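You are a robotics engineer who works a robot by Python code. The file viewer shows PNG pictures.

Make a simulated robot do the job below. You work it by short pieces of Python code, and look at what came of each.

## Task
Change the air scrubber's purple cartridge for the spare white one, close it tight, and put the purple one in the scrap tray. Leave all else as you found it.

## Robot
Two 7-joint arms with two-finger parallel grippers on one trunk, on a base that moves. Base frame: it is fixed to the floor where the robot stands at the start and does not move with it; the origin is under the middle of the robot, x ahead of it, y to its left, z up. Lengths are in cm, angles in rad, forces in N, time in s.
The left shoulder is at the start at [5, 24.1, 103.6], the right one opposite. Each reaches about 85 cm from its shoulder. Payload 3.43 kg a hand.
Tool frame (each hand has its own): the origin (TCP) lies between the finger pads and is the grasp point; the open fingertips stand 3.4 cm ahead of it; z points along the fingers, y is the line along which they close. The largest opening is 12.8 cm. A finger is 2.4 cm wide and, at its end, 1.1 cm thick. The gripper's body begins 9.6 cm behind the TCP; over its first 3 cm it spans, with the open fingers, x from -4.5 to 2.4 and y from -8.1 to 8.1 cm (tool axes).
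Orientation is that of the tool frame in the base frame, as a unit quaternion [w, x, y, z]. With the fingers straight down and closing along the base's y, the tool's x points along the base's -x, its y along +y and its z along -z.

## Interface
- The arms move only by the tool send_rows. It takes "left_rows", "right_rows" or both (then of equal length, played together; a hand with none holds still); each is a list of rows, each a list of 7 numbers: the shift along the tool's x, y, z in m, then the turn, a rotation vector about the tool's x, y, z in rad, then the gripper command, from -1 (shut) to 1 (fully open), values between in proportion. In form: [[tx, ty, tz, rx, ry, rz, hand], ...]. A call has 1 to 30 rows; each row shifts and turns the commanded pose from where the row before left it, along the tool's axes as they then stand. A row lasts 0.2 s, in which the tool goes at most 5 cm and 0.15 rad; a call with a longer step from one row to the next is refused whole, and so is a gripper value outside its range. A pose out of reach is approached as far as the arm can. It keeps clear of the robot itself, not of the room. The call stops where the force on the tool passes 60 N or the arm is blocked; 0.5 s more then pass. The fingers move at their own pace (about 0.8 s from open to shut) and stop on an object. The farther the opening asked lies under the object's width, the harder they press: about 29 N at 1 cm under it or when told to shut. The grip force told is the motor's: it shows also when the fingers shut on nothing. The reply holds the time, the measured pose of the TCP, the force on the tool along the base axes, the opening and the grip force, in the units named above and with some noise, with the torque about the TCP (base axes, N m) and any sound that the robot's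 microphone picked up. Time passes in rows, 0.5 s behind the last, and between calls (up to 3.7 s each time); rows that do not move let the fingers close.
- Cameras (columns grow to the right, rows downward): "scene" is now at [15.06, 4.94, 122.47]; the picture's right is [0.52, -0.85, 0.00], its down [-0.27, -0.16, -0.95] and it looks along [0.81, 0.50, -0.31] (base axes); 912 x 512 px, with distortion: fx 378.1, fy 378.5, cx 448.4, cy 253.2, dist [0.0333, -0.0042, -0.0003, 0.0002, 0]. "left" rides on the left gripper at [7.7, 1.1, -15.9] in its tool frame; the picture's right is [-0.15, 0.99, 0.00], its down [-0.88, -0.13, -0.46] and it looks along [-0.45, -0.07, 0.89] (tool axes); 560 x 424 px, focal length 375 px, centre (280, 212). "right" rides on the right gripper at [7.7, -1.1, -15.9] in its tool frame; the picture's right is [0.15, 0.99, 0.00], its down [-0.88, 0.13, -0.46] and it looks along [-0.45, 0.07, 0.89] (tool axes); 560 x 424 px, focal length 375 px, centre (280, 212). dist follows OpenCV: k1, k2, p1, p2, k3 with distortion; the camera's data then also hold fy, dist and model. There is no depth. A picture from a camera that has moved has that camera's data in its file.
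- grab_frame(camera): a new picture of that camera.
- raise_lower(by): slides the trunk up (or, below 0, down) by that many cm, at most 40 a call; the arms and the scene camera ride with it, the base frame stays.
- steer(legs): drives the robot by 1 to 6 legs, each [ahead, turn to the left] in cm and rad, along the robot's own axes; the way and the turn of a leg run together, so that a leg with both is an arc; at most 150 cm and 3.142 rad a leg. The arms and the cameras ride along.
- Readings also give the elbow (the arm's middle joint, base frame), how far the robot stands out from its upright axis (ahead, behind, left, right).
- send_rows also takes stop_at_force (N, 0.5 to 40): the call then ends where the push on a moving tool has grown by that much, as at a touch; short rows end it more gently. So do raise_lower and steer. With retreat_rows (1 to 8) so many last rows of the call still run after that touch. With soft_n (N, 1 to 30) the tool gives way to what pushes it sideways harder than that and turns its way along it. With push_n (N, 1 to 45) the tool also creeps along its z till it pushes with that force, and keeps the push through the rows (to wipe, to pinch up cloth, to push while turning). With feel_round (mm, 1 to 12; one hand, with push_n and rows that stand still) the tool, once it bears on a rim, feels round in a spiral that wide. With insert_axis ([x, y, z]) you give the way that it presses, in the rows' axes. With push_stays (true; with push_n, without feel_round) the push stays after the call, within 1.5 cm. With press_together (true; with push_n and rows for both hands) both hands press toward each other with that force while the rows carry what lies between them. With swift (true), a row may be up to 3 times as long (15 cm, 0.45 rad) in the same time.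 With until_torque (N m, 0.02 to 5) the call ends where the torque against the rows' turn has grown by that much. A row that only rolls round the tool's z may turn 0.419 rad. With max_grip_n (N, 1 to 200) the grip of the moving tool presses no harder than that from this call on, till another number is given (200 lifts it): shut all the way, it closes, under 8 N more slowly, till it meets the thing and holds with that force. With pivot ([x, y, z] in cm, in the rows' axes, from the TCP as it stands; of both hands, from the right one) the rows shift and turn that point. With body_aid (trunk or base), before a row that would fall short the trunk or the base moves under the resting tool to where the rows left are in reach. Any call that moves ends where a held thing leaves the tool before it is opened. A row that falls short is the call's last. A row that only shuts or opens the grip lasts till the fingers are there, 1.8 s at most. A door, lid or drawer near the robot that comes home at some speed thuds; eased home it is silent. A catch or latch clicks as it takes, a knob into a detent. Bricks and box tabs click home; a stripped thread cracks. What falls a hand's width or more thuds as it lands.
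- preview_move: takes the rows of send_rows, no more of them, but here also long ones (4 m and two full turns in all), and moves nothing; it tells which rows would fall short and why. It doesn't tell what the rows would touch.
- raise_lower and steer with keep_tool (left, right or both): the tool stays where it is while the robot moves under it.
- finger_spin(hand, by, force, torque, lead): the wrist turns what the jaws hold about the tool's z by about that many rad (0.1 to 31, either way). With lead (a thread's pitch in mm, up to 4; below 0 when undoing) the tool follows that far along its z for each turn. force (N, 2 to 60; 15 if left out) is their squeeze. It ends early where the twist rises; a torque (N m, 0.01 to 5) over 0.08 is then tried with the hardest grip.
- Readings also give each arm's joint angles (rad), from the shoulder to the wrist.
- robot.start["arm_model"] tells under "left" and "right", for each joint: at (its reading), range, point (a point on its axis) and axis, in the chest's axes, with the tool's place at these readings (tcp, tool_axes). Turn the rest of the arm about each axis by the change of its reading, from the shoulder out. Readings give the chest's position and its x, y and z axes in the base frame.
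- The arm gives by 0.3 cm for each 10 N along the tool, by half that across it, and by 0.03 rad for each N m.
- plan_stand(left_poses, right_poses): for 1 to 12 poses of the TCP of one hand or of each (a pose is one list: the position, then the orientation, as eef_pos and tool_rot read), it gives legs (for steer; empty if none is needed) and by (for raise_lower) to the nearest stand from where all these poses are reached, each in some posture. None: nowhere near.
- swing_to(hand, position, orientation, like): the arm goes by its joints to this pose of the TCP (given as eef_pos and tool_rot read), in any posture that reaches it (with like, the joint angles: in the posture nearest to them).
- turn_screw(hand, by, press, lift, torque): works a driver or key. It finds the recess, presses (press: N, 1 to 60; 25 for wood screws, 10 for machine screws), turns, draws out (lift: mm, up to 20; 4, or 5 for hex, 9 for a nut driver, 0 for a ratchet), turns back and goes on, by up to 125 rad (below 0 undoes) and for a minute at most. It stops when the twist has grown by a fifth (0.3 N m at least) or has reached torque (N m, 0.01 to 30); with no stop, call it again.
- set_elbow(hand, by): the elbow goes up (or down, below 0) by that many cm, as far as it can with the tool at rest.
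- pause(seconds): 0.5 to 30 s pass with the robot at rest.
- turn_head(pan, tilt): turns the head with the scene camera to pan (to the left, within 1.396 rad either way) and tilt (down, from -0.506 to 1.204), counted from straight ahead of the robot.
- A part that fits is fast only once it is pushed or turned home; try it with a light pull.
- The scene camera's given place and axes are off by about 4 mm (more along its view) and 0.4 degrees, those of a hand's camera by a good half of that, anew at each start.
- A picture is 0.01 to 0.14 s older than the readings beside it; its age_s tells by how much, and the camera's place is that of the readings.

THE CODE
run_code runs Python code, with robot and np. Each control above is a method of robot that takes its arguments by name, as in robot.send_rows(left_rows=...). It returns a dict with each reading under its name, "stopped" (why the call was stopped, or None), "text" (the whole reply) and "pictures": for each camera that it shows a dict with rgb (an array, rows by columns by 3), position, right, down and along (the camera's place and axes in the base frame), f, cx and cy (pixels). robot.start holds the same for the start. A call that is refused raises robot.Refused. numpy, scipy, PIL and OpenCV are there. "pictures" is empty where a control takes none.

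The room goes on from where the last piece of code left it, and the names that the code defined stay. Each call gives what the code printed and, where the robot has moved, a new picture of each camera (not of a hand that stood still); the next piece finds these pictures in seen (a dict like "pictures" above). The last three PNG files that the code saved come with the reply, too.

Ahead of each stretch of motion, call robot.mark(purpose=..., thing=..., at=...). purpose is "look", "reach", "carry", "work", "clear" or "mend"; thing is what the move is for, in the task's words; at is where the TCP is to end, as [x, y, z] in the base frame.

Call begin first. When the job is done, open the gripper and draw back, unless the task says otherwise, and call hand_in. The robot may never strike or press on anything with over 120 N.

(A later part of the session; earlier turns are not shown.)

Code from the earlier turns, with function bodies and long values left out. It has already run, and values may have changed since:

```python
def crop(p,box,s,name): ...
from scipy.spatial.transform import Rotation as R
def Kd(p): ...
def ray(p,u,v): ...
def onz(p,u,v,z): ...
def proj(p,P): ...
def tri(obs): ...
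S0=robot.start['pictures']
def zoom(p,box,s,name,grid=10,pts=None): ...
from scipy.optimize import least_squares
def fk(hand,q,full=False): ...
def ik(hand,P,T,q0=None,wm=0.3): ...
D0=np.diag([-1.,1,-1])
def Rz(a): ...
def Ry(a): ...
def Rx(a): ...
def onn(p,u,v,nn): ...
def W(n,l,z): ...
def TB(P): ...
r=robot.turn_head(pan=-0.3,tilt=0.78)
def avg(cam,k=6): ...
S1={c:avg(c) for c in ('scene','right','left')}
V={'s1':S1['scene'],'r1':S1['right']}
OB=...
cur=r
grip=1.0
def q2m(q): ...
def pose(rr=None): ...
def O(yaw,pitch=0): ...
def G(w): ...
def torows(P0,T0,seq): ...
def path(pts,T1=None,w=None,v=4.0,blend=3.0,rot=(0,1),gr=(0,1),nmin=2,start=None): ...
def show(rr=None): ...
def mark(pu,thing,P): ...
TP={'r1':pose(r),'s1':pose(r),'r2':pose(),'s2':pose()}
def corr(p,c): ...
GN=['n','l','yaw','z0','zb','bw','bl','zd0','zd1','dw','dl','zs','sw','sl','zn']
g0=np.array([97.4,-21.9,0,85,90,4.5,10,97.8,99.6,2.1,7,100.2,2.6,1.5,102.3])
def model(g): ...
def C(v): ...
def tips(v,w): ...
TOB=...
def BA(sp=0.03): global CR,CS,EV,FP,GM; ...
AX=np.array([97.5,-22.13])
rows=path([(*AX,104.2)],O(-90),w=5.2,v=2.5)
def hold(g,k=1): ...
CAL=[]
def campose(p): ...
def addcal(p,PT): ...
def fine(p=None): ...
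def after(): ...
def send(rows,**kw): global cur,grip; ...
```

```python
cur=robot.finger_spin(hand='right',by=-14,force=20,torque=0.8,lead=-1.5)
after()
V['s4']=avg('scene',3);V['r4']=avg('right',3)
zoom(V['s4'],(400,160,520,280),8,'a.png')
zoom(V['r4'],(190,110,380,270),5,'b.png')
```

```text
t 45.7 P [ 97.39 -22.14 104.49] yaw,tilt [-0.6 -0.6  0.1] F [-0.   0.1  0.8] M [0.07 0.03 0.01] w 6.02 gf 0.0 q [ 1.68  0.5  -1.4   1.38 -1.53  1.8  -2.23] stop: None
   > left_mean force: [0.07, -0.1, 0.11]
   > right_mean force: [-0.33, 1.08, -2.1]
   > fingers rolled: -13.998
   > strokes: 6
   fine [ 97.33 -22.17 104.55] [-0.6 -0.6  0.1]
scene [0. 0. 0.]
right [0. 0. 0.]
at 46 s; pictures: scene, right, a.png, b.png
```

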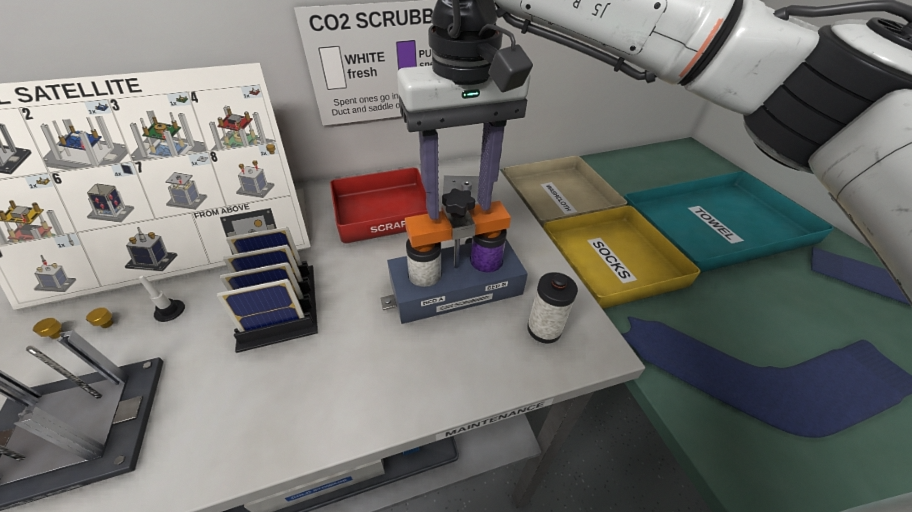

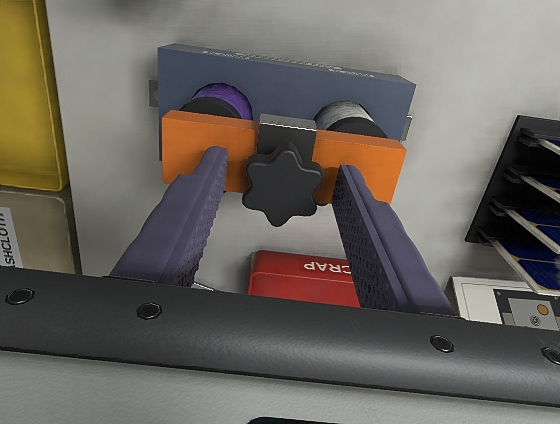

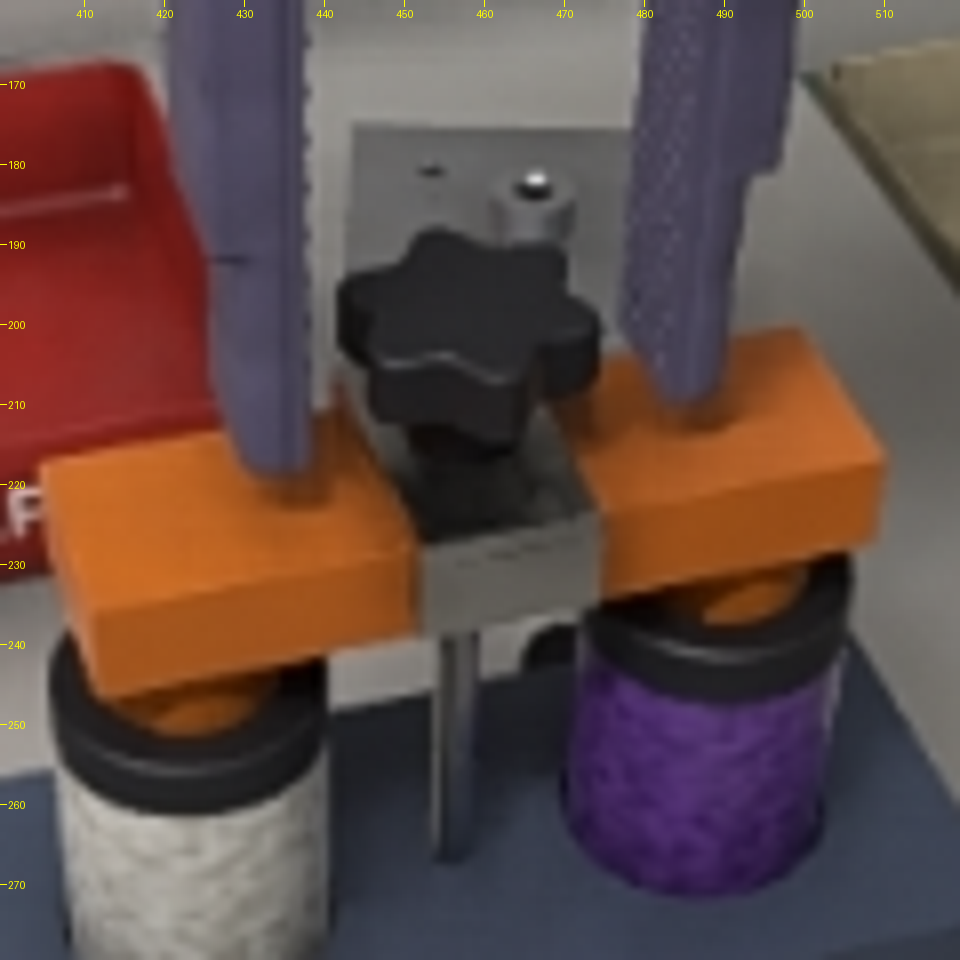

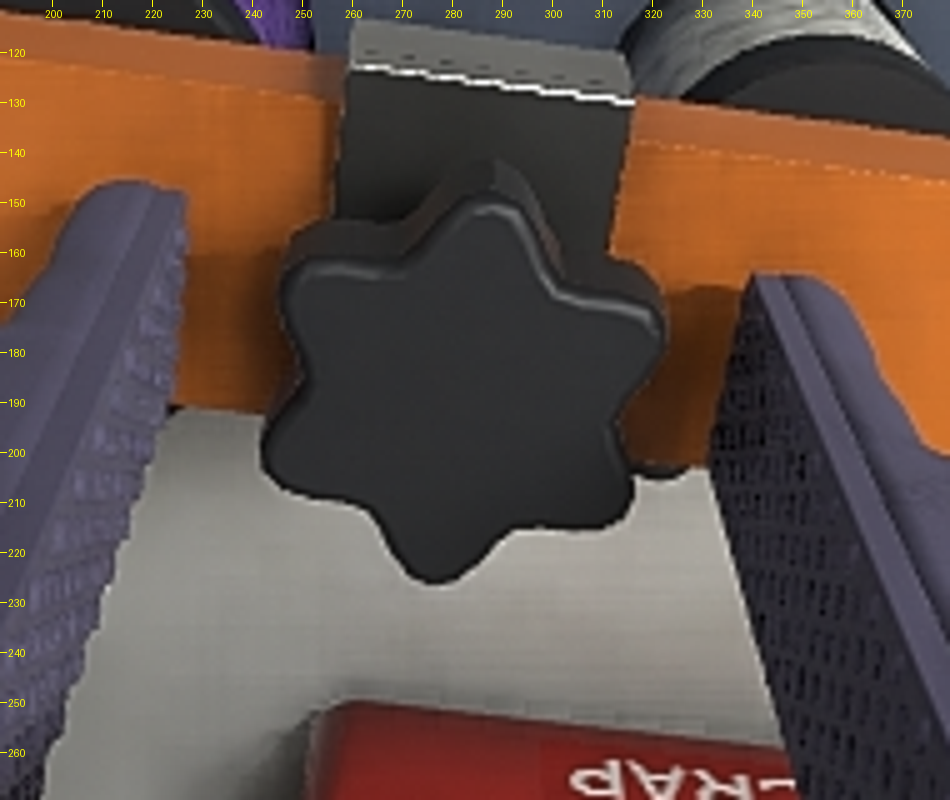

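```python
TP['r4']=pose()
cur=robot.finger_spin(hand='right',by=-31,force=20,torque=0.8,lead=-1.5)
after()
V['s5']=avg('scene',3);V['r5']=avg('right',3);TP['r5']=pose()
zoom(V['s5'],(400,160,520,280),8,'a.png')
zoom(V['r5'],(190,110,380,270),5,'b.png')
```

```text
t 80.0 P [ 97.3  -22.02 105.38] yaw,tilt [19.2 -0.2  0.1] F [ 0.1 -0.1 -0.2] M [-0.02  0.02 -0.02] w 3.9 gf 17.8 q [ 1.73  0.51 -1.46  1.38 -1.47  1.78 -2.58] stop: it has come off its thread and is still held
   > fingers rolled: -12.915
   > strokes: 5
   fine [ 97.23 -22.12 105.22] [19.2 -0.3  0.2]
scene [0. 0. 0.]
right [0. 0. 0.]
at 80 s; pictures: scene, right, a.png, b.png
```

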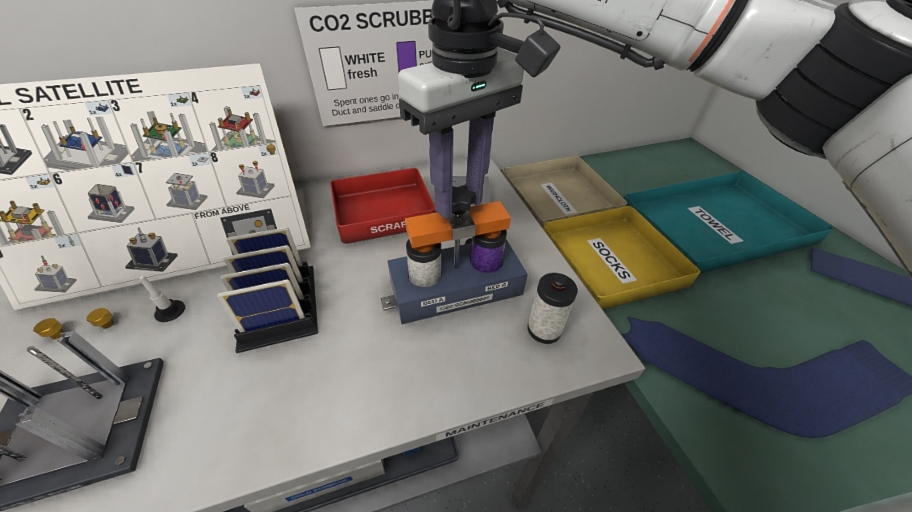

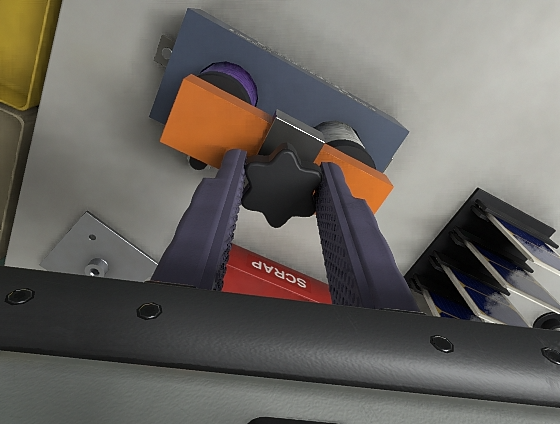

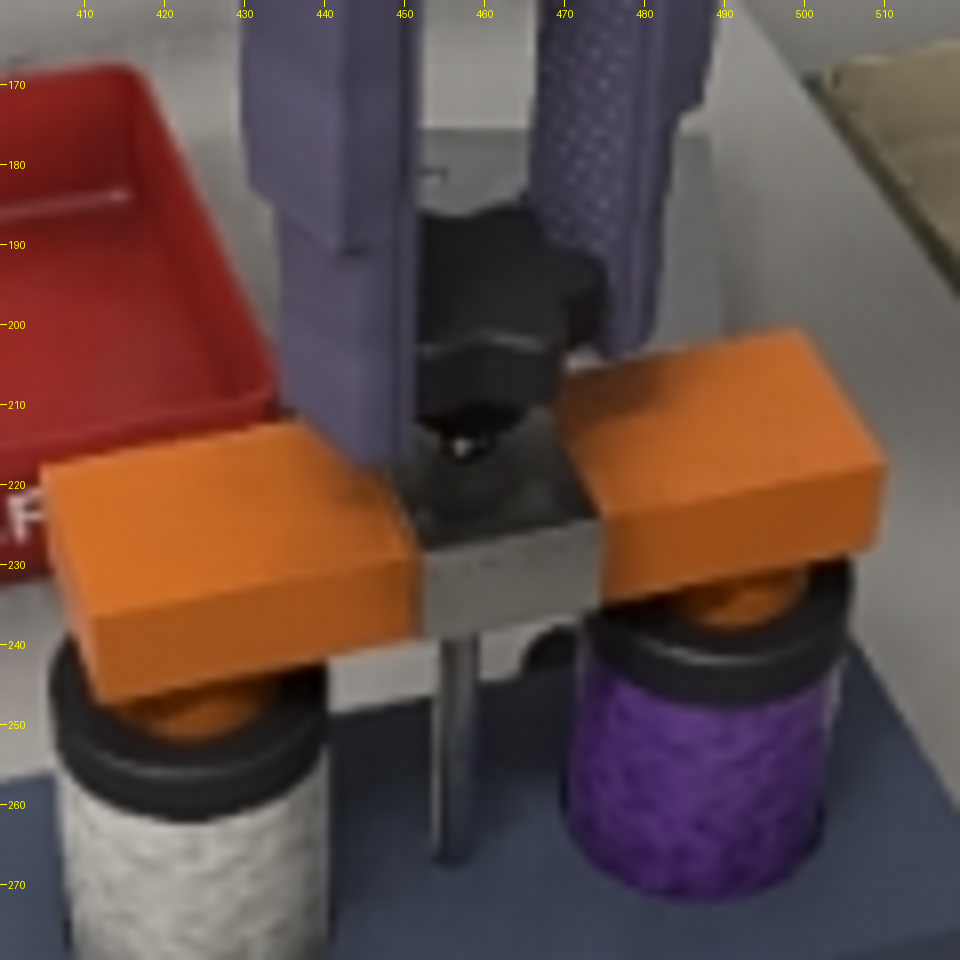

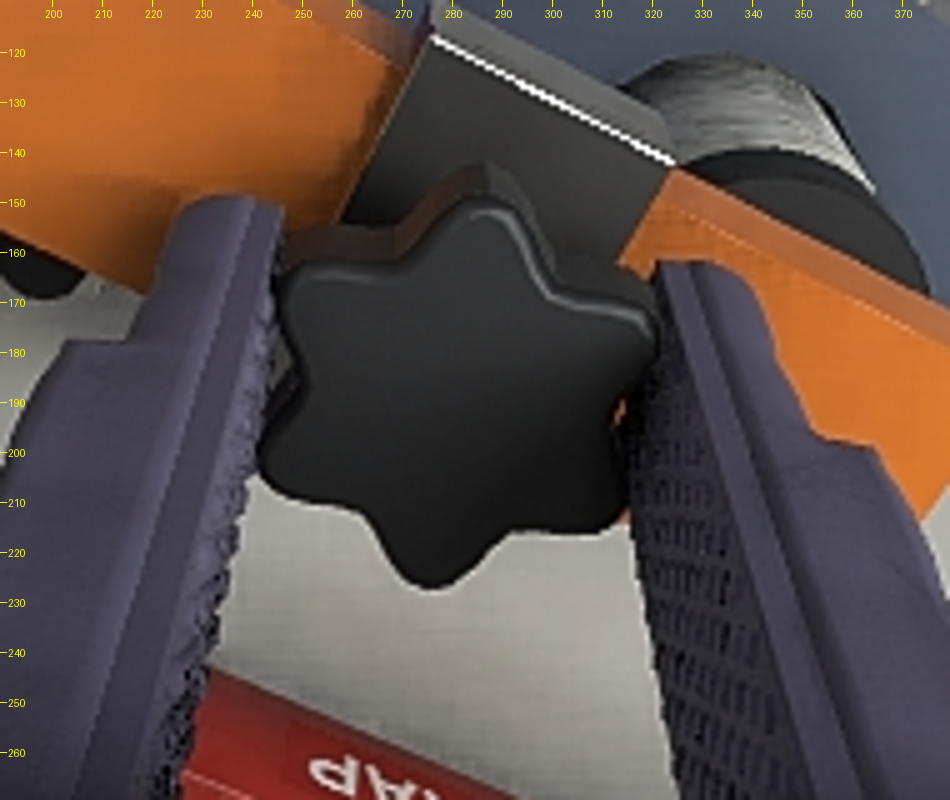

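```python
grip=-1.0
NUTP=np.array([83.5,-22.0]);NUTY=-45
print(fine()[0])
mark('carry','star nut',(*NUTP,88.95))
P0,T0=fine()
rows=path([(*P0[:2],109.5),(*NUTP,107),(*NUTP,89.7)],O(NUTY),v=4.5,blend=3,rot=(0.1,0.85),start=(P0,T0))
print(len(rows),robot.preview_move(right_rows=rows)['text'])
send(rows,max_grip_n=20)
def down(d,step=0.15,g=None):
    k=int(np.ceil(abs(d)/step));return [[0,0,d/k/100,0,0,0,grip if g is None else g]]*k
send(down(1.1,0.12),stop_at_force=2.5)
```

```text
[ 97.23452    -22.12370224 105.22066764]
14 every row is in reach
t 81.5 P [ 91.19 -22.07 108.45] yaw,tilt [ 3.4 -0.3  0.3] F [ 0.3 -0.3 -0.5] M [0.01 0.   0.02] w 1.92 gf 0.0 q [ 1.83  0.62 -1.48  1.64 -1.34  1.79 -2.13] stop: stopped in row 5 (right hand): the held thing left the tool; the commanded pose is now the measured one
   > right joints allow a turn about the tool's z of: [5.236, -0.873]
   > heard: thud
   > stopped in row 5 (right hand): the held thing left the tool; the commanded pose is now the measured one
   fine [ 90.9  -22.14 108.35] [ 3.3 -0.3  0.3]
t 84.2 P [ 91.13 -22.25 107.36] yaw,tilt [ 3.3 -0.3  0.3] F [-0.2 -1.3  0.1] M [ 0.03 -0.01 -0.01] w 0.0 gf 2.8 q [ 1.82  0.62 -1.48  1.66 -1.35  1.77 -2.13] stop: None
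   > right joints allow a turn about the tool's z of: [5.236, -0.873]
   fine [ 90.96 -22.18 107.31] [ 3.4 -0.2  0.2]
at 84 s; pictures: scene, right
```

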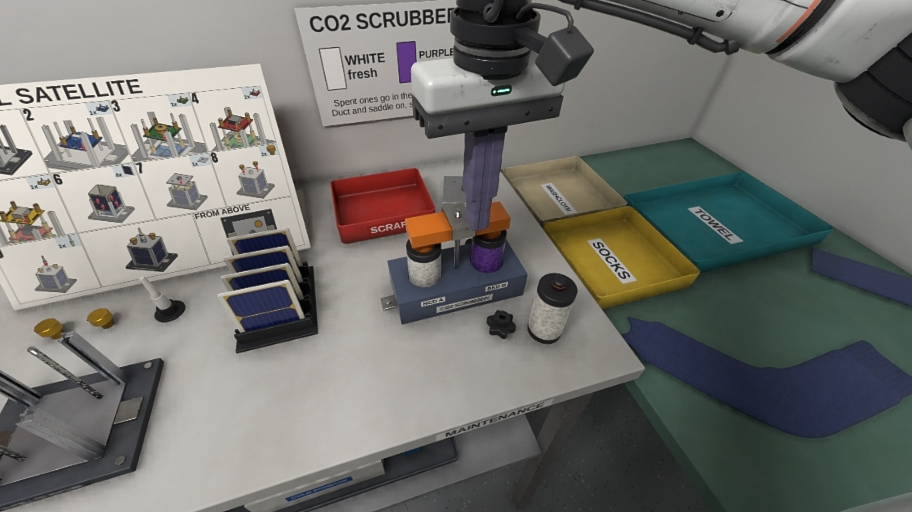

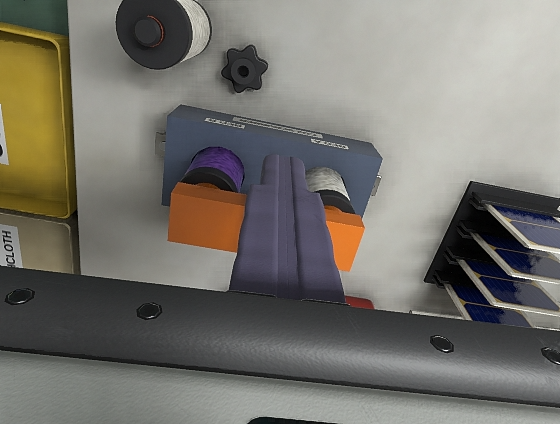

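```python
def send(rows,ok=False,**kw):
    global cur,grip
    cur=robot.send_rows(right_rows=rows,**kw);grip=rows[-1][6];after()
    if cur['stopped'] and not ok:raise RuntimeError('stopped')
    return cur
V['s6']=avg('scene');V['r6']=avg('right');TP['r6']=TP['s6']=pose()
def gam(p,g=0.6):
    q=dict(p);q['rgb']=(255*(p['rgb']/255.)**g).astype(np.uint8);return q
zoom(gam(V['s6']),(430,190,540,345),8,'a.png')
zoom(gam(V['r6']),(100,0,290,130),7,'b.png')
P,T=P0,T0
for a in rows[:6]:
    P=P+T@np.array(a[:3])*100;T=T@R.from_rotvec(a[3:6]).as_matrix();print(P.round(2))
```

```text
scene [0. 0. 0.]
right [0. 0. 0.]
[ 97.23 -22.12 105.72]
[ 97.23 -22.12 107.21]
[ 95.92 -22.11 109.02]
[ 92.89 -22.08 108.71]
[ 89.88 -22.06 108.16]
[ 86.86 -22.03 107.61]
at 84 s; pictures: a.png, b.png
```

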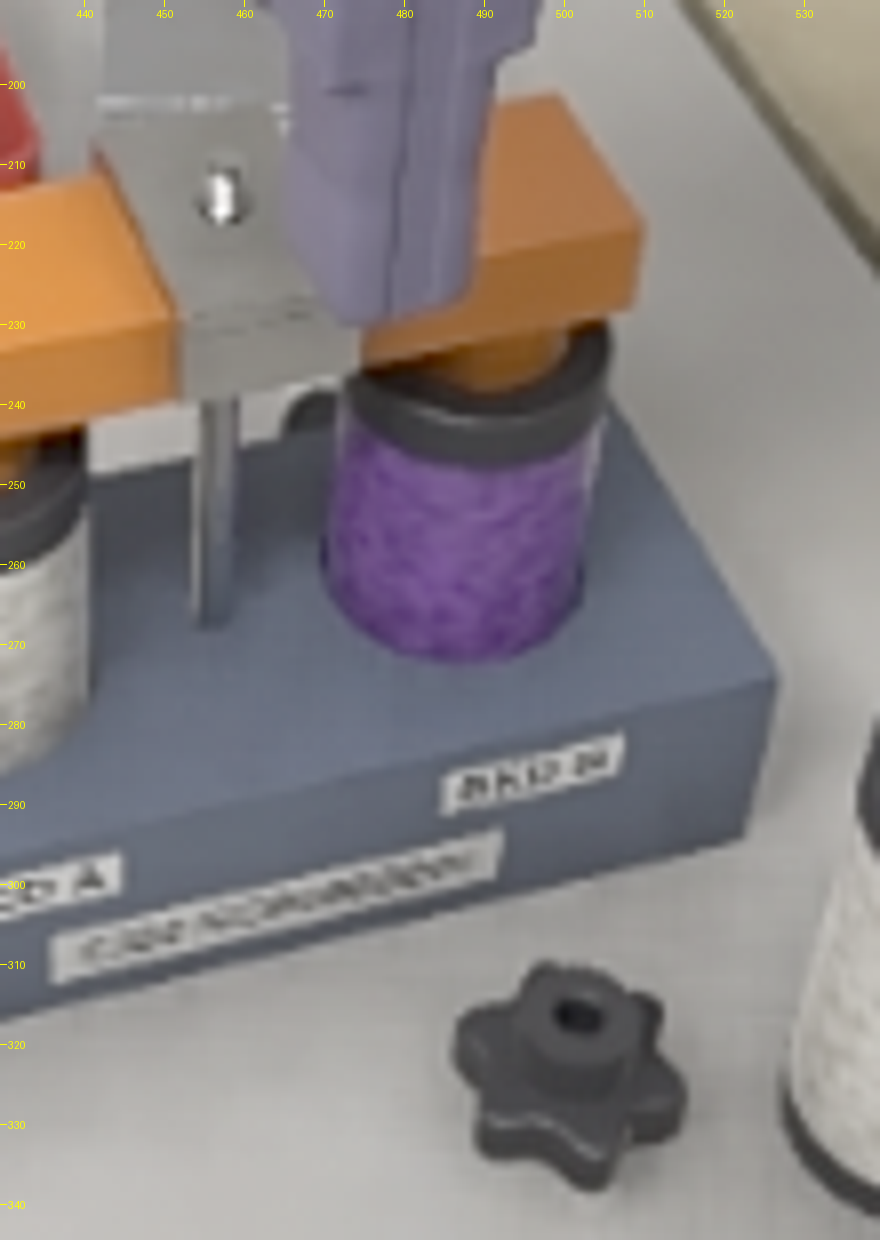

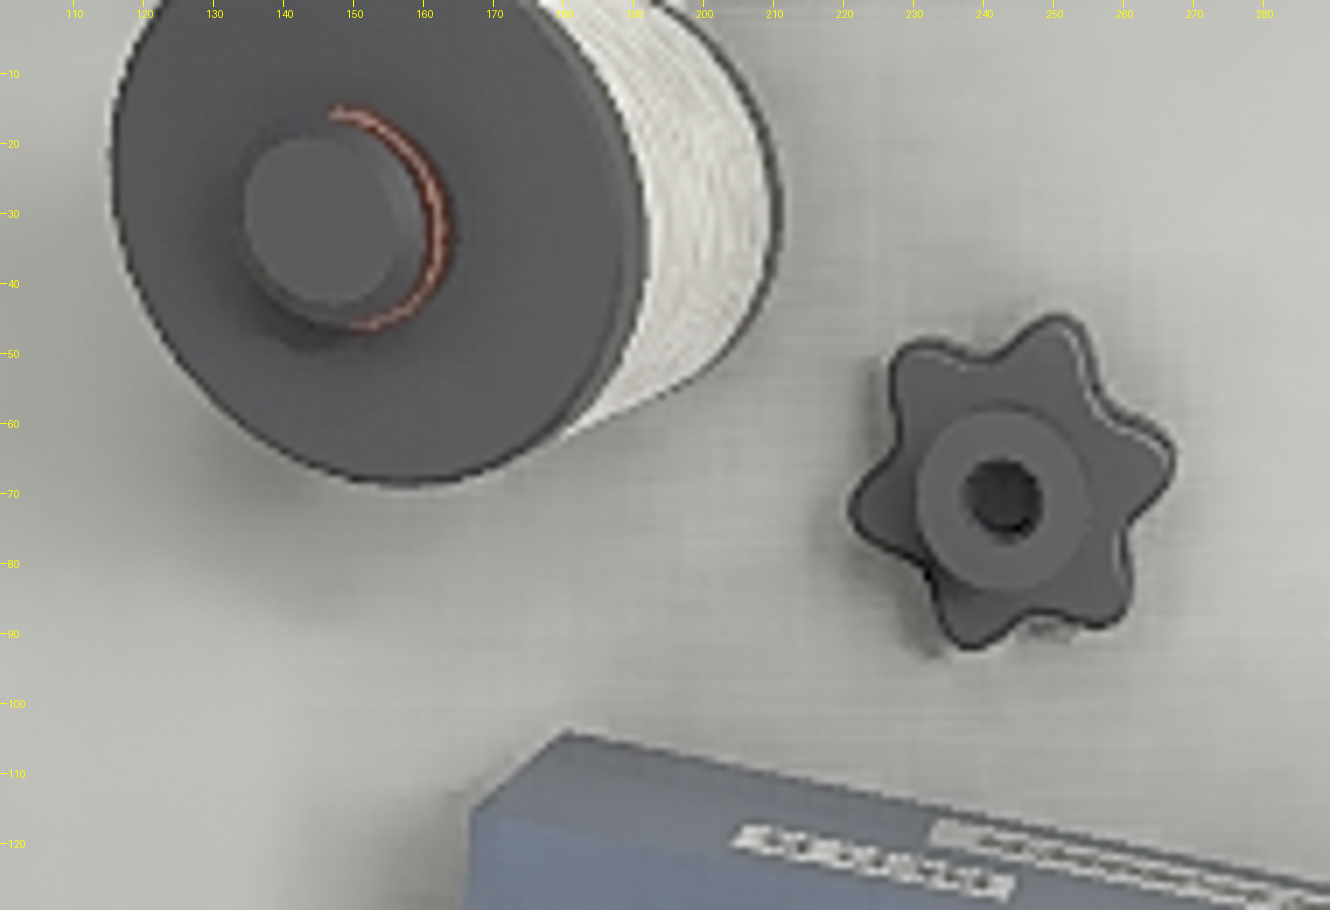

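```python
for v in ('s1','s2','s4','s5','s6'):print(v,TB(V[v]['position']).round(2),np.round(V[v]['along'],4))
print('nut hole',tri([(C('s6'),501.6,316.5),(C('r6'),242.9,70.8)]))
print('nip',tri([(C('s1'),559.7,278.7),(C('r6'),145.2,31)]))
def atn(p,u,v,nn):
    o,r_=ray(p,u,v);return o+r_*(nn-o[0])/r_[0]
print('stud top',atn(C('s6'),457,211.3,97.45),'stud foot',atn(C('s6'),457,215.5,97.45),'saddle bottom',atn(C('s6'),452.3,239.4,94.9),'saddle top',atn(C('s6'),452.3,228.3,94.9))
for u,v in [(251,44.3),(267,65),(258.5,88.5),(237.5,92.3),(220.3,72.5),(229,49)]:
    print(onz(C('r6'),u,v,85.8).round(2))
m=model([GM[k] for k in GN])
for v,nm in (('r4','a.png'),('r6','b.png')):
    zoom(V[v],(140,30,430,290),4,nm,pts=proj(C(v),list(m.values())))
zoom(V['r3'],(200,0,400,290),4,'c.png',pts=proj(C('r3'),list(m.values())))
```

```text
s1 [ 59.26  -9.06 132.35] [ 0.6884  0.18   -0.7027]
s2 [ 59.26  -9.06 132.38] [ 0.6883  0.1798 -0.7027]
s4 [ 59.27  -9.06 132.34] [ 0.6883  0.1798 -0.7028]
s5 [ 59.26  -9.06 132.45] [ 0.6883  0.1799 -0.7027]
s6 [ 59.26  -9.06 132.5 ] [ 0.6884  0.1799 -0.7027]
nut hole (array([ 88.09969221, -26.09976385,  87.7670302 ]), [array([0., 0.]), array([0.1, 0.1])])
nip (array([ 85.8230978 , -32.07603785,  96.41724427]), [array([-0.,  0.]), array([-0., -0.])])
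stud top [ 97.45       -21.97064603 100.84551753] stud foot [ 97.45       -21.98997873 100.11721545] saddle bottom [ 94.9        -20.55807796  98.31680724] saddle top [ 94.9        -20.52411764 100.29017829]
[ 85.96 -25.88  85.8 ]
[ 87.4  -24.11  85.8 ]
[ 89.64 -24.51  85.8 ]
[ 90.4  -26.43  85.8 ]
[ 88.95 -28.3   85.8 ]
[ 86.76 -27.78  85.8 ]
at 84 s; pictures: a.png, b.png, c.png
```

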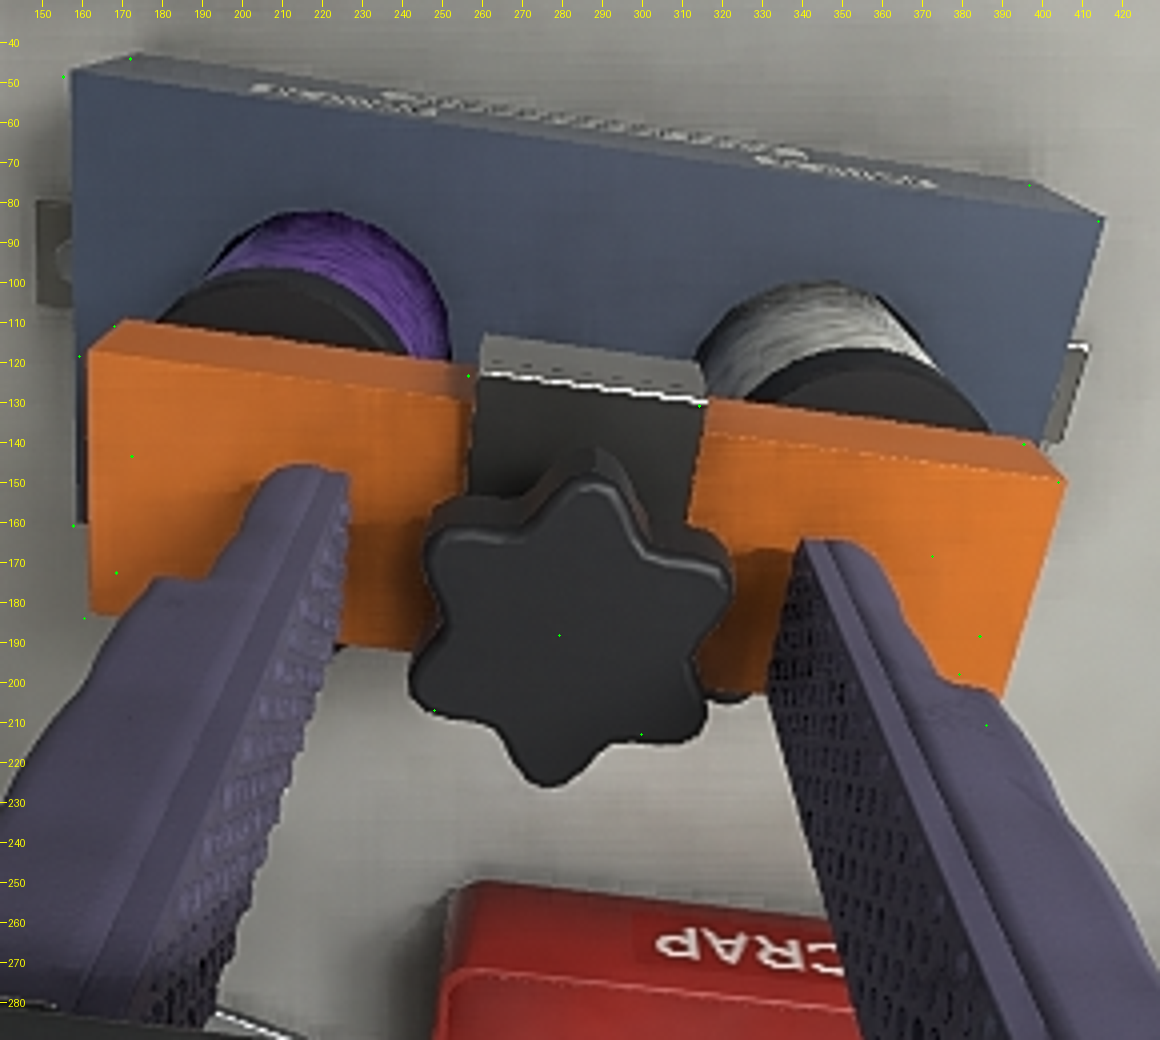

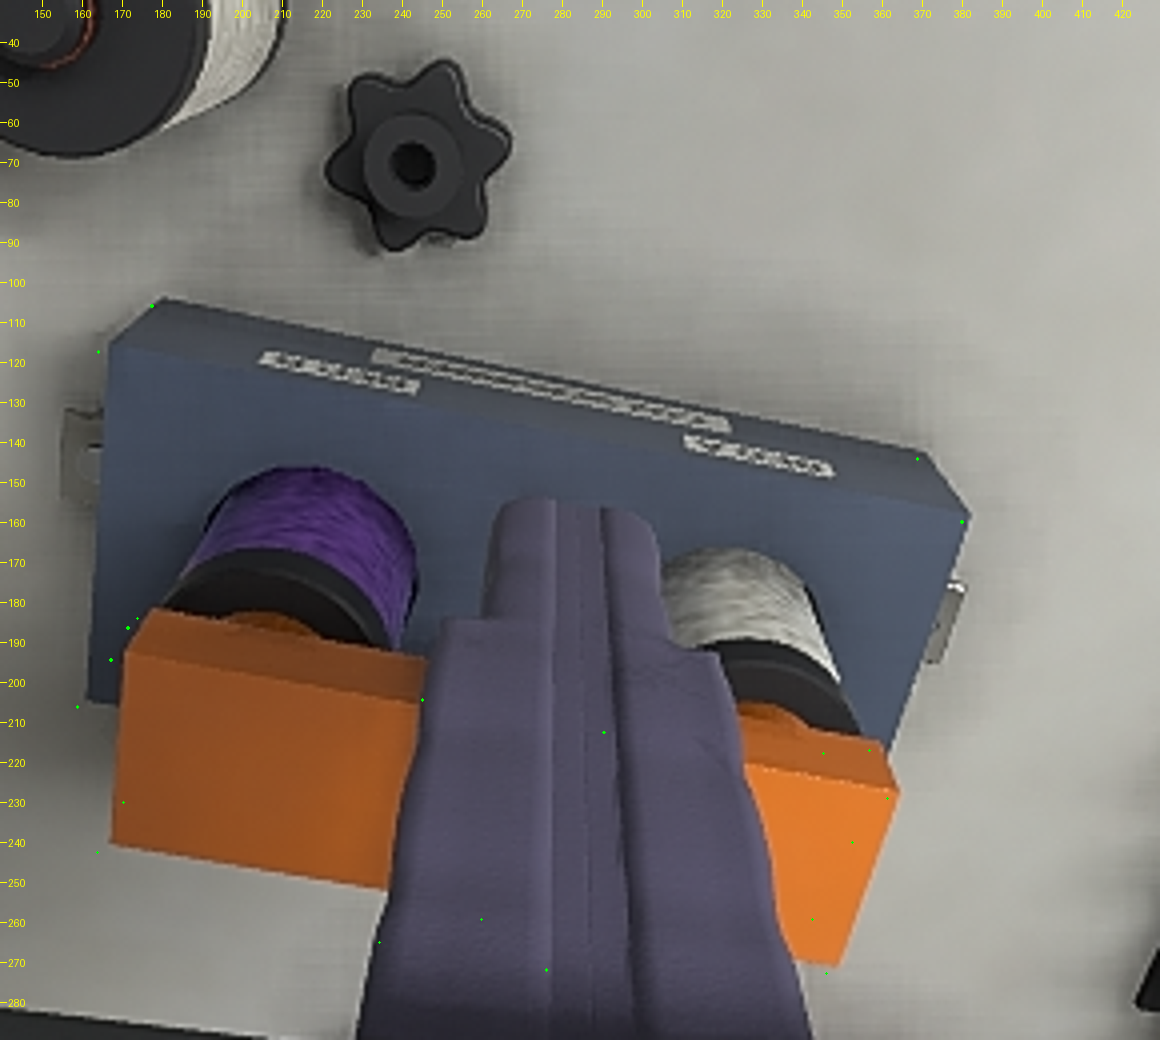

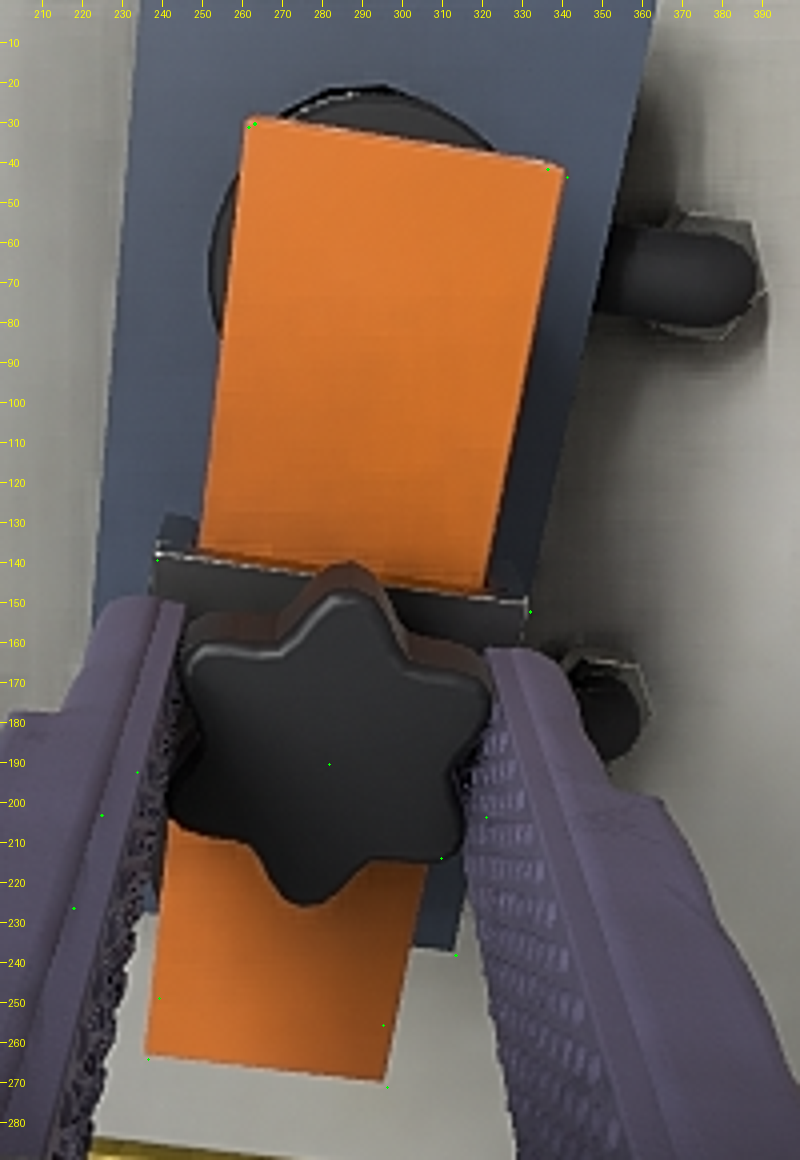

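```python
OB['r4']=dict(btFR=(156.75,46.75),bbFR=(173.75,42.5),bbFL=(398.5,74.75),btFL=(415.75,83.75),btBR=(158.75,159.75),dtFR=(161.5,116.75),dbFR=(170.25,109.25),dtBR=(162,182.25),dtFL=(406.25,149.25),dbFL=(397,139.5))
OB['r6']=dict(bbFR=(180,103.75),btFR=(166.5,115.5),btBR=(161.25,204.5),bbFL=(371,142.5),btFL=(382.25,158),dtFR=(170.5,192.25),dbFR=(177,181.5),dtBR=(166.75,240.25),dtFL=(364.5,227),dbFL=(359.75,214.75),dtBL=(348.75,271),nip=(145.2,31),hole=(242.9,70.8))
OB['r3']=dict(dtFL=(261,29.3),dtBL=(340.75,41.5),dtFR=(235.75,263),dtBR=(295,270),btBR=(313,237.25),stFL=(238.25,137.75),stBL=(331.5,150),nut=(280.9,188.3))
OB['s6']=dict(hole=(501.6,316.5),btFR=(526.9,273.1),bbFR=(522.5,294.2),dtFR=(510.5,217.2),dtBR=(499.2,201.1))
RC=R.from_matrix([b for a,b in CAL]).mean().as_matrix();TC=np.array([7.7,-1.1,-15.9])
def fine(p=None):
    p=p or robot.grab_frame(camera='right')['pictures']['right']
    c,M=campose(p);T=M@RC.T;return c-T@TC,T
for i in '123456':
    a=TP['r'+i][0];TP['r'+i]=TP['s'+i]=fine(V['r'+i]);print(i,a.round(2),TP['r'+i][0].round(2))
BA(0.015)
print(np.round([a for a,b in CAL],2))
for rr,pp in ((robot.start,S0['left']),(r,S1['left'])):
    print(q2m(rr['left_tool_rot']).T@(pp['position']-np.array(rr['left_eef_pos'])))
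```

```text
1 [ 81.44  -7.93 123.48] [ 81.6   -8.14 123.61]
2 [ 97.51 -21.78 109.56] [ 97.42 -22.02 109.76]
3 [ 97.36 -22.17 104.07] [ 97.29 -22.19 104.28]
4 [ 97.39 -22.14 104.49] [ 97.42 -22.25 104.77]
5 [ 97.3  -22.02 105.38] [ 97.34 -22.19 105.42]
6 [ 91.13 -22.25 107.36] [ 90.98 -22.27 107.48]
s1 rms 0.19 {} [-0.002 -0.    -0.001  0.    -0.    -0.   ]
   tips [[-1.1, -0.8], [0.4, -1.0]]
r1 rms 0.26 {} [-0.     0.     0.003  0.     0.     0.   ]
   tips [[0.1, 1.5], [-0.9, 1.2]]
r2 rms 0.2 {} [-0.    -0.022 -0.002  0.003 -0.     0.   ]
   tips [[0.5, 1.8], [-1.6, 1.4]]
s0 rms 0.44 {} [ 0.083 -0.173  0.179  0.001  0.    -0.001]
s2 rms 0.14 {} [-0.002  0.002 -0.    -0.001 -0.    -0.   ]
   tips [[1.0, 0.4], [1.1, 0.1], [0.8, -0.2]]
r4 rms 0.25 {} [ 0.009 -0.022 -0.009  0.002  0.001 -0.001]
r6 rms 0.15 {} [-0.011  0.011 -0.006 -0.001 -0.001  0.   ]
r3 rms 0.26 {} [ 0.014  0.023  0.008 -0.002  0.001  0.   ]
s6 rms 0.22 {} [-0.001  0.    -0.     0.    -0.    -0.   ]
CS [-3.100e-03 -3.412e-01 -8.750e-02 -1.000e-04  9.700e-03 -1.300e-03] CR [-0.0174  0.1508  0.0104  0.0006 -0.0026  0.0012]
{'n': (97.354, 0.02), 'l': (-22.159, 0.02), 'yaw': (0.004, 0.0), 'z0': (85.426, 0.1), 'zb': (90.325, 0.09), 'bw': (4.452, 0.01), 'bl': (9.92, 0.02), 'zd0': (98.109, 0.08), 'zd1': (99.981, 0.07), 'dw': (1.971, 0.01), 'dl': (6.942, 0.01), 'zs': (100.516, 0.08), 'sw': (2.555, 0.01), 'sl': (1.583, 0.02), 'zn': (102.928, 0.07)}
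{'h2': [119.03, -34.15, 85.98], 'hole': [88.29, -26.29, 87.77], 'nip': [85.98, -32.28, 96.51], 'scr': [97.39, -11.03, 85.62]}
[[  7.55  -1.28 -16.03]
 [  7.47  -1.22 -16.09]
 [  7.68  -1.18 -16.11]
 [  7.64  -1.1  -16.24]
 [  7.67  -1.04 -16.06]
 [  7.66  -1.22 -16.18]
 [  7.74  -1.29 -15.92]
 [  7.95  -1.25 -15.98]
 [  7.81  -1.11 -16.04]]
[  7.78770442   1.1555777  -15.93      ]
[  7.65937185   1.10096454 -15.93      ]
at 84 s; pictures: none, as the robot has not moved
```

```python
TC=np.array([7.69,-1.19,-16.07])
def now():
    a,A=pose();b,B=fine();return (a+b)/2,B
AX=np.array([97.37,-22.14])
mark('reach','saddle',(*AX,102.0))
rows=path([(*AX,107.0),(*AX,102.0)],O(-89.8),w=7.0,v=3,blend=2,rot=(0,0.72),gr=(0,0.45),start=now())
print(len(rows))
send(rows,max_grip_n=200)
V['r7']=avg('right',3);V['s7']=avg('scene',3)
def pnp(p,obs,pts=None):
    # true camera pose from known scrubber corners; returns the TCP in scrubber terms
    m=pts or model([GM[k] for k in GN]);ks=list(obs)
    def f(e):return np.r_[((proj(corr(p,CR+e),[m[k] for k in ks])-np.array([obs[k] for k in ks]))/0.4).ravel(),e/[.15,.15,.1,.002,.002,.002]]
    e=least_squares(f,np.zeros(6),x_scale='jac').x;return corr(p,CR+e),e
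m=model([GM[k] for k in GN])
zoom(V['r7'],(190,0,390,300),4,'a.png',pts=proj(C('r7'),list(m.values())+[(*now()[0][:2],101.2)]))
zoom(V['s7'],(420,180,510,270),8,'b.png')
```

```text
20
t 88.4 P [ 97.45 -22.08 102.09] yaw,tilt [-89.7  -0.1  -0.1] F [-1.  -1.3 -0.7] M [-0.01  0.01  0.  ] w 7.05 gf 0.1 q [ 1.77  0.52 -1.63  1.4  -1.41  1.64 -0.68] stop: None
   > right joints allow a turn about the tool's z of: [3.665, -2.269]
   fine [ 97.4  -22.25 102.05] [-89.8  -0.1   0. ]
right [0. 0. 0.]
scene [0. 0. 0.]
at 88 s; pictures: scene, right, a.png, b.png
```

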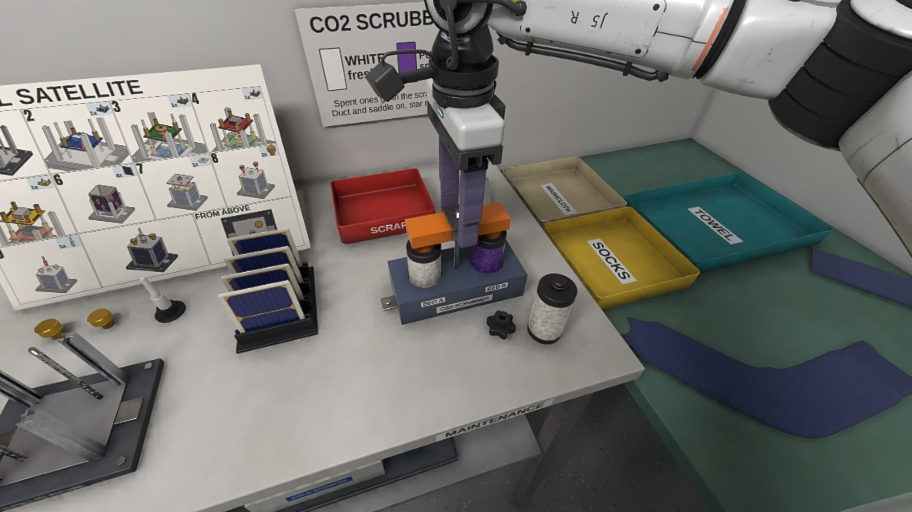

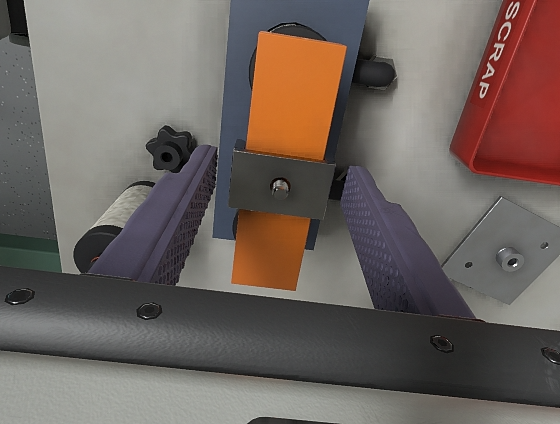

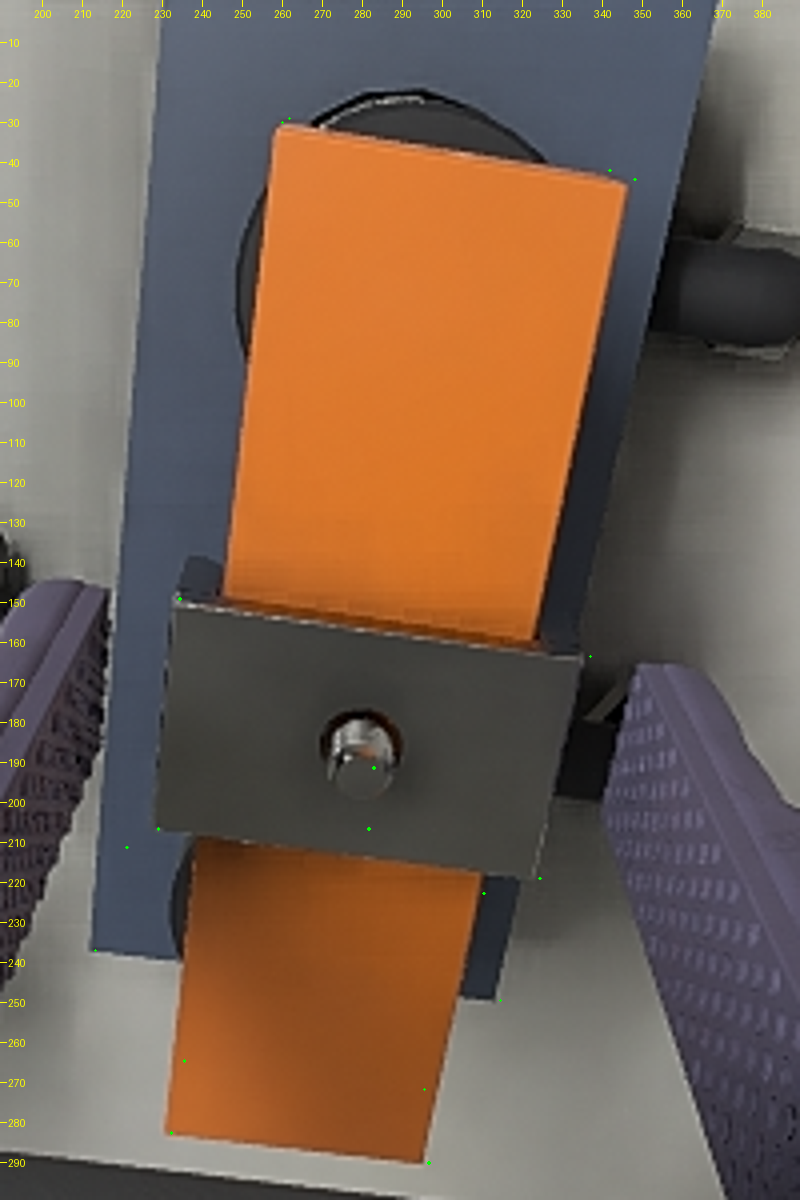

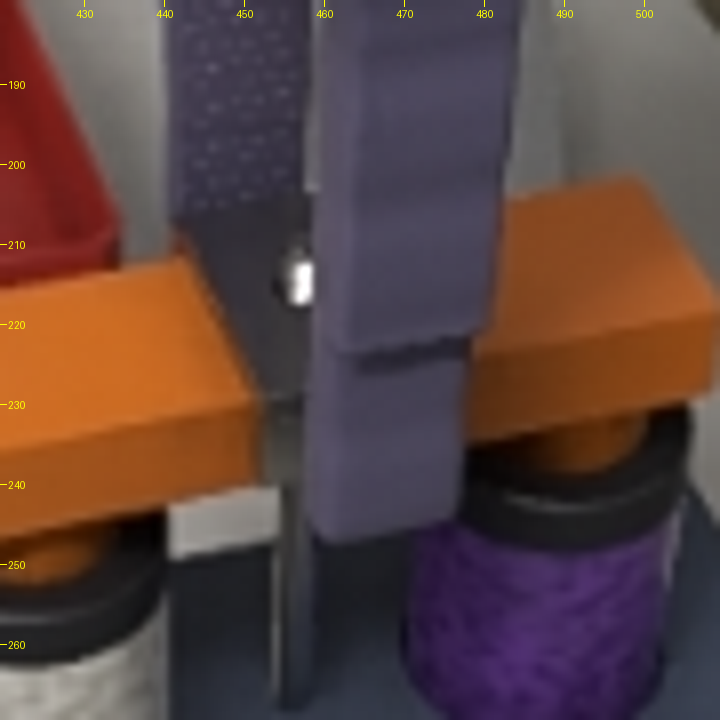

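```python
send(hold(-1))
V['r8']=avg('right',3);SADG=now()
SADP=np.array([84.0,-15.0])
mark('carry','saddle',(*SADP,88.9))
P0,T0=SADG
rows=path([(*P0[:2],108),(*SADP,105),(*SADP,89.6)],T0,v=3.2,blend=2.5,start=SADG)
print(len(rows))
send(rows)
send(down(1.2,0.12),ok=True,stop_at_force=2.5)
```

```text
t 89.6 P [ 97.44 -22.1  102.09] yaw,tilt [-89.8  -0.1  -0.1] F [-0.3 -0.2  0.2] M [0.   0.02 0.01] w 5.16 gf 28.4 q [ 1.77  0.52 -1.63  1.4  -1.41  1.64 -0.68] stop: None
   > left_mean force: [0.07, -0.07, -0.01]
   > right_mean force: [0.12, 0.0, -0.11]
   > right joints allow a turn about the tool's z of: [3.665, -2.269]
   fine [ 97.38 -22.25 102.05] [-89.8  -0.1   0. ]
right [0. 0. 0.]
14
t 92.7 P [ 84.02 -14.84  89.72] yaw,tilt [-89.8  -0.1  -0.1] F [-0.2  0.  -1.3] M [-0.01  0.03  0.01] w 5.16 gf 28.3 q [ 1.63  0.5  -1.78  1.92 -1.59  1.39 -0.14] stop: None
   > right joints allow a turn about the tool's z of: [3.142, -2.793]
   fine [ 84.1  -14.84  89.63] [-89.8  -0.1   0. ]
t 95.2 P [ 84.01 -14.91  88.77] yaw,tilt [-89.8  -0.1  -0.1] F [-0.7  0.1  1.2] M [-0.02  0.02  0.01] w 5.16 gf 28.8 q [ 1.61  0.5  -1.79  1.92 -1.61  1.37 -0.15] stop: stopped in row 10 (right hand): the force on the tool changed by as much as was asked; the commanded pose now lies on the row's line, as far along as the tool got
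   > right joints allow a turn about the tool's z of: [3.142, -2.793]
   > stopped in row 10 (right hand): the force on the tool changed by as much as was asked; the commanded pose now lies on the row's line, as far along as the tool got
   fine [ 83.99 -14.9   88.79] [-89.8  -0.1   0.1]
at 95 s; pictures: scene, right
```

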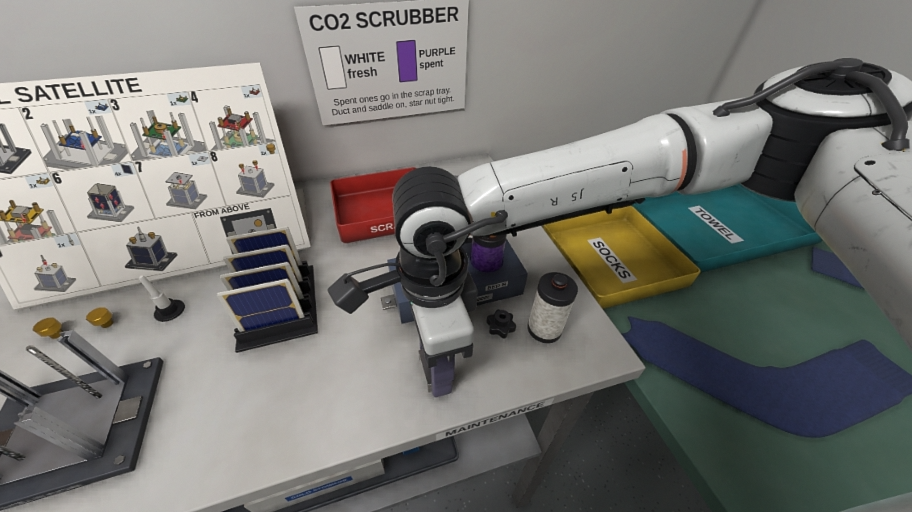

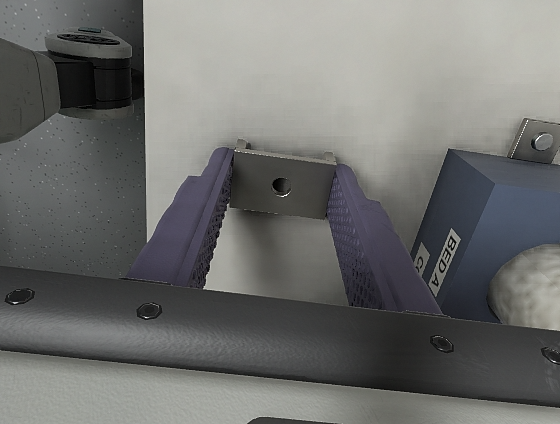

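```python
SADD=now();V['r9']=avg('right',3)
mark('clear','saddle',(*SADP,100))
send(hold(G(6.6)))
mark('reach','duct',(*AX,101.0))
P0,T0=now()
rows=path([(*P0[:2],106),(*AX,108),(*AX,101.0)],O(-89.8),w=5.8,v=4.5,blend=3.5,gr=(0.3,0.7),start=(P0,T0))
send(rows)
V['r10']=avg('right',3);V['s10']=avg('scene',3)
zoom(V['r10'],(190,0,390,310),4,'a.png',pts=proj(C('r10'),list(m.values())))
zoom(gam(V['s10']),(400,180,520,290),8,'b.png')
```

```text
right [0. 0. 0.]
t 95.9 P [ 84.01 -14.91  88.77] yaw,tilt [-89.8  -0.1  -0.1] F [ 0.7 -0.3  0. ] M [0.02 0.02 0.01] w 6.58 gf 0.1 q [ 1.61  0.5  -1.79  1.92 -1.61  1.37 -0.15] stop: None
   > left_mean force: [-0.09, -0.19, -0.02]
   > right_mean force: [-0.05, -0.02, 0.3]
   > right joints allow a turn about the tool's z of: [3.142, -2.793]
   fine [ 84.   -14.9   88.79] [-89.8  -0.1   0.1]
t 98.5 P [ 97.36 -22.2  100.74] yaw,tilt [-89.6   0.2   0. ] F [-0.3 -0.4 -0.7] M [-0.02 -0.02  0.03] w 5.77 gf 0.0 q [ 1.75  0.52 -1.63  1.41 -1.42  1.62 -0.68] stop: None
   > right joints allow a turn about the tool's z of: [3.665, -2.269]
   fine [ 97.3  -22.19 100.7 ] [-89.8   0.2   0.1]
right [0. 0. 0.]
scene [0. 0. 0.]
at 98 s; pictures: scene, right, a.png, b.png
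```

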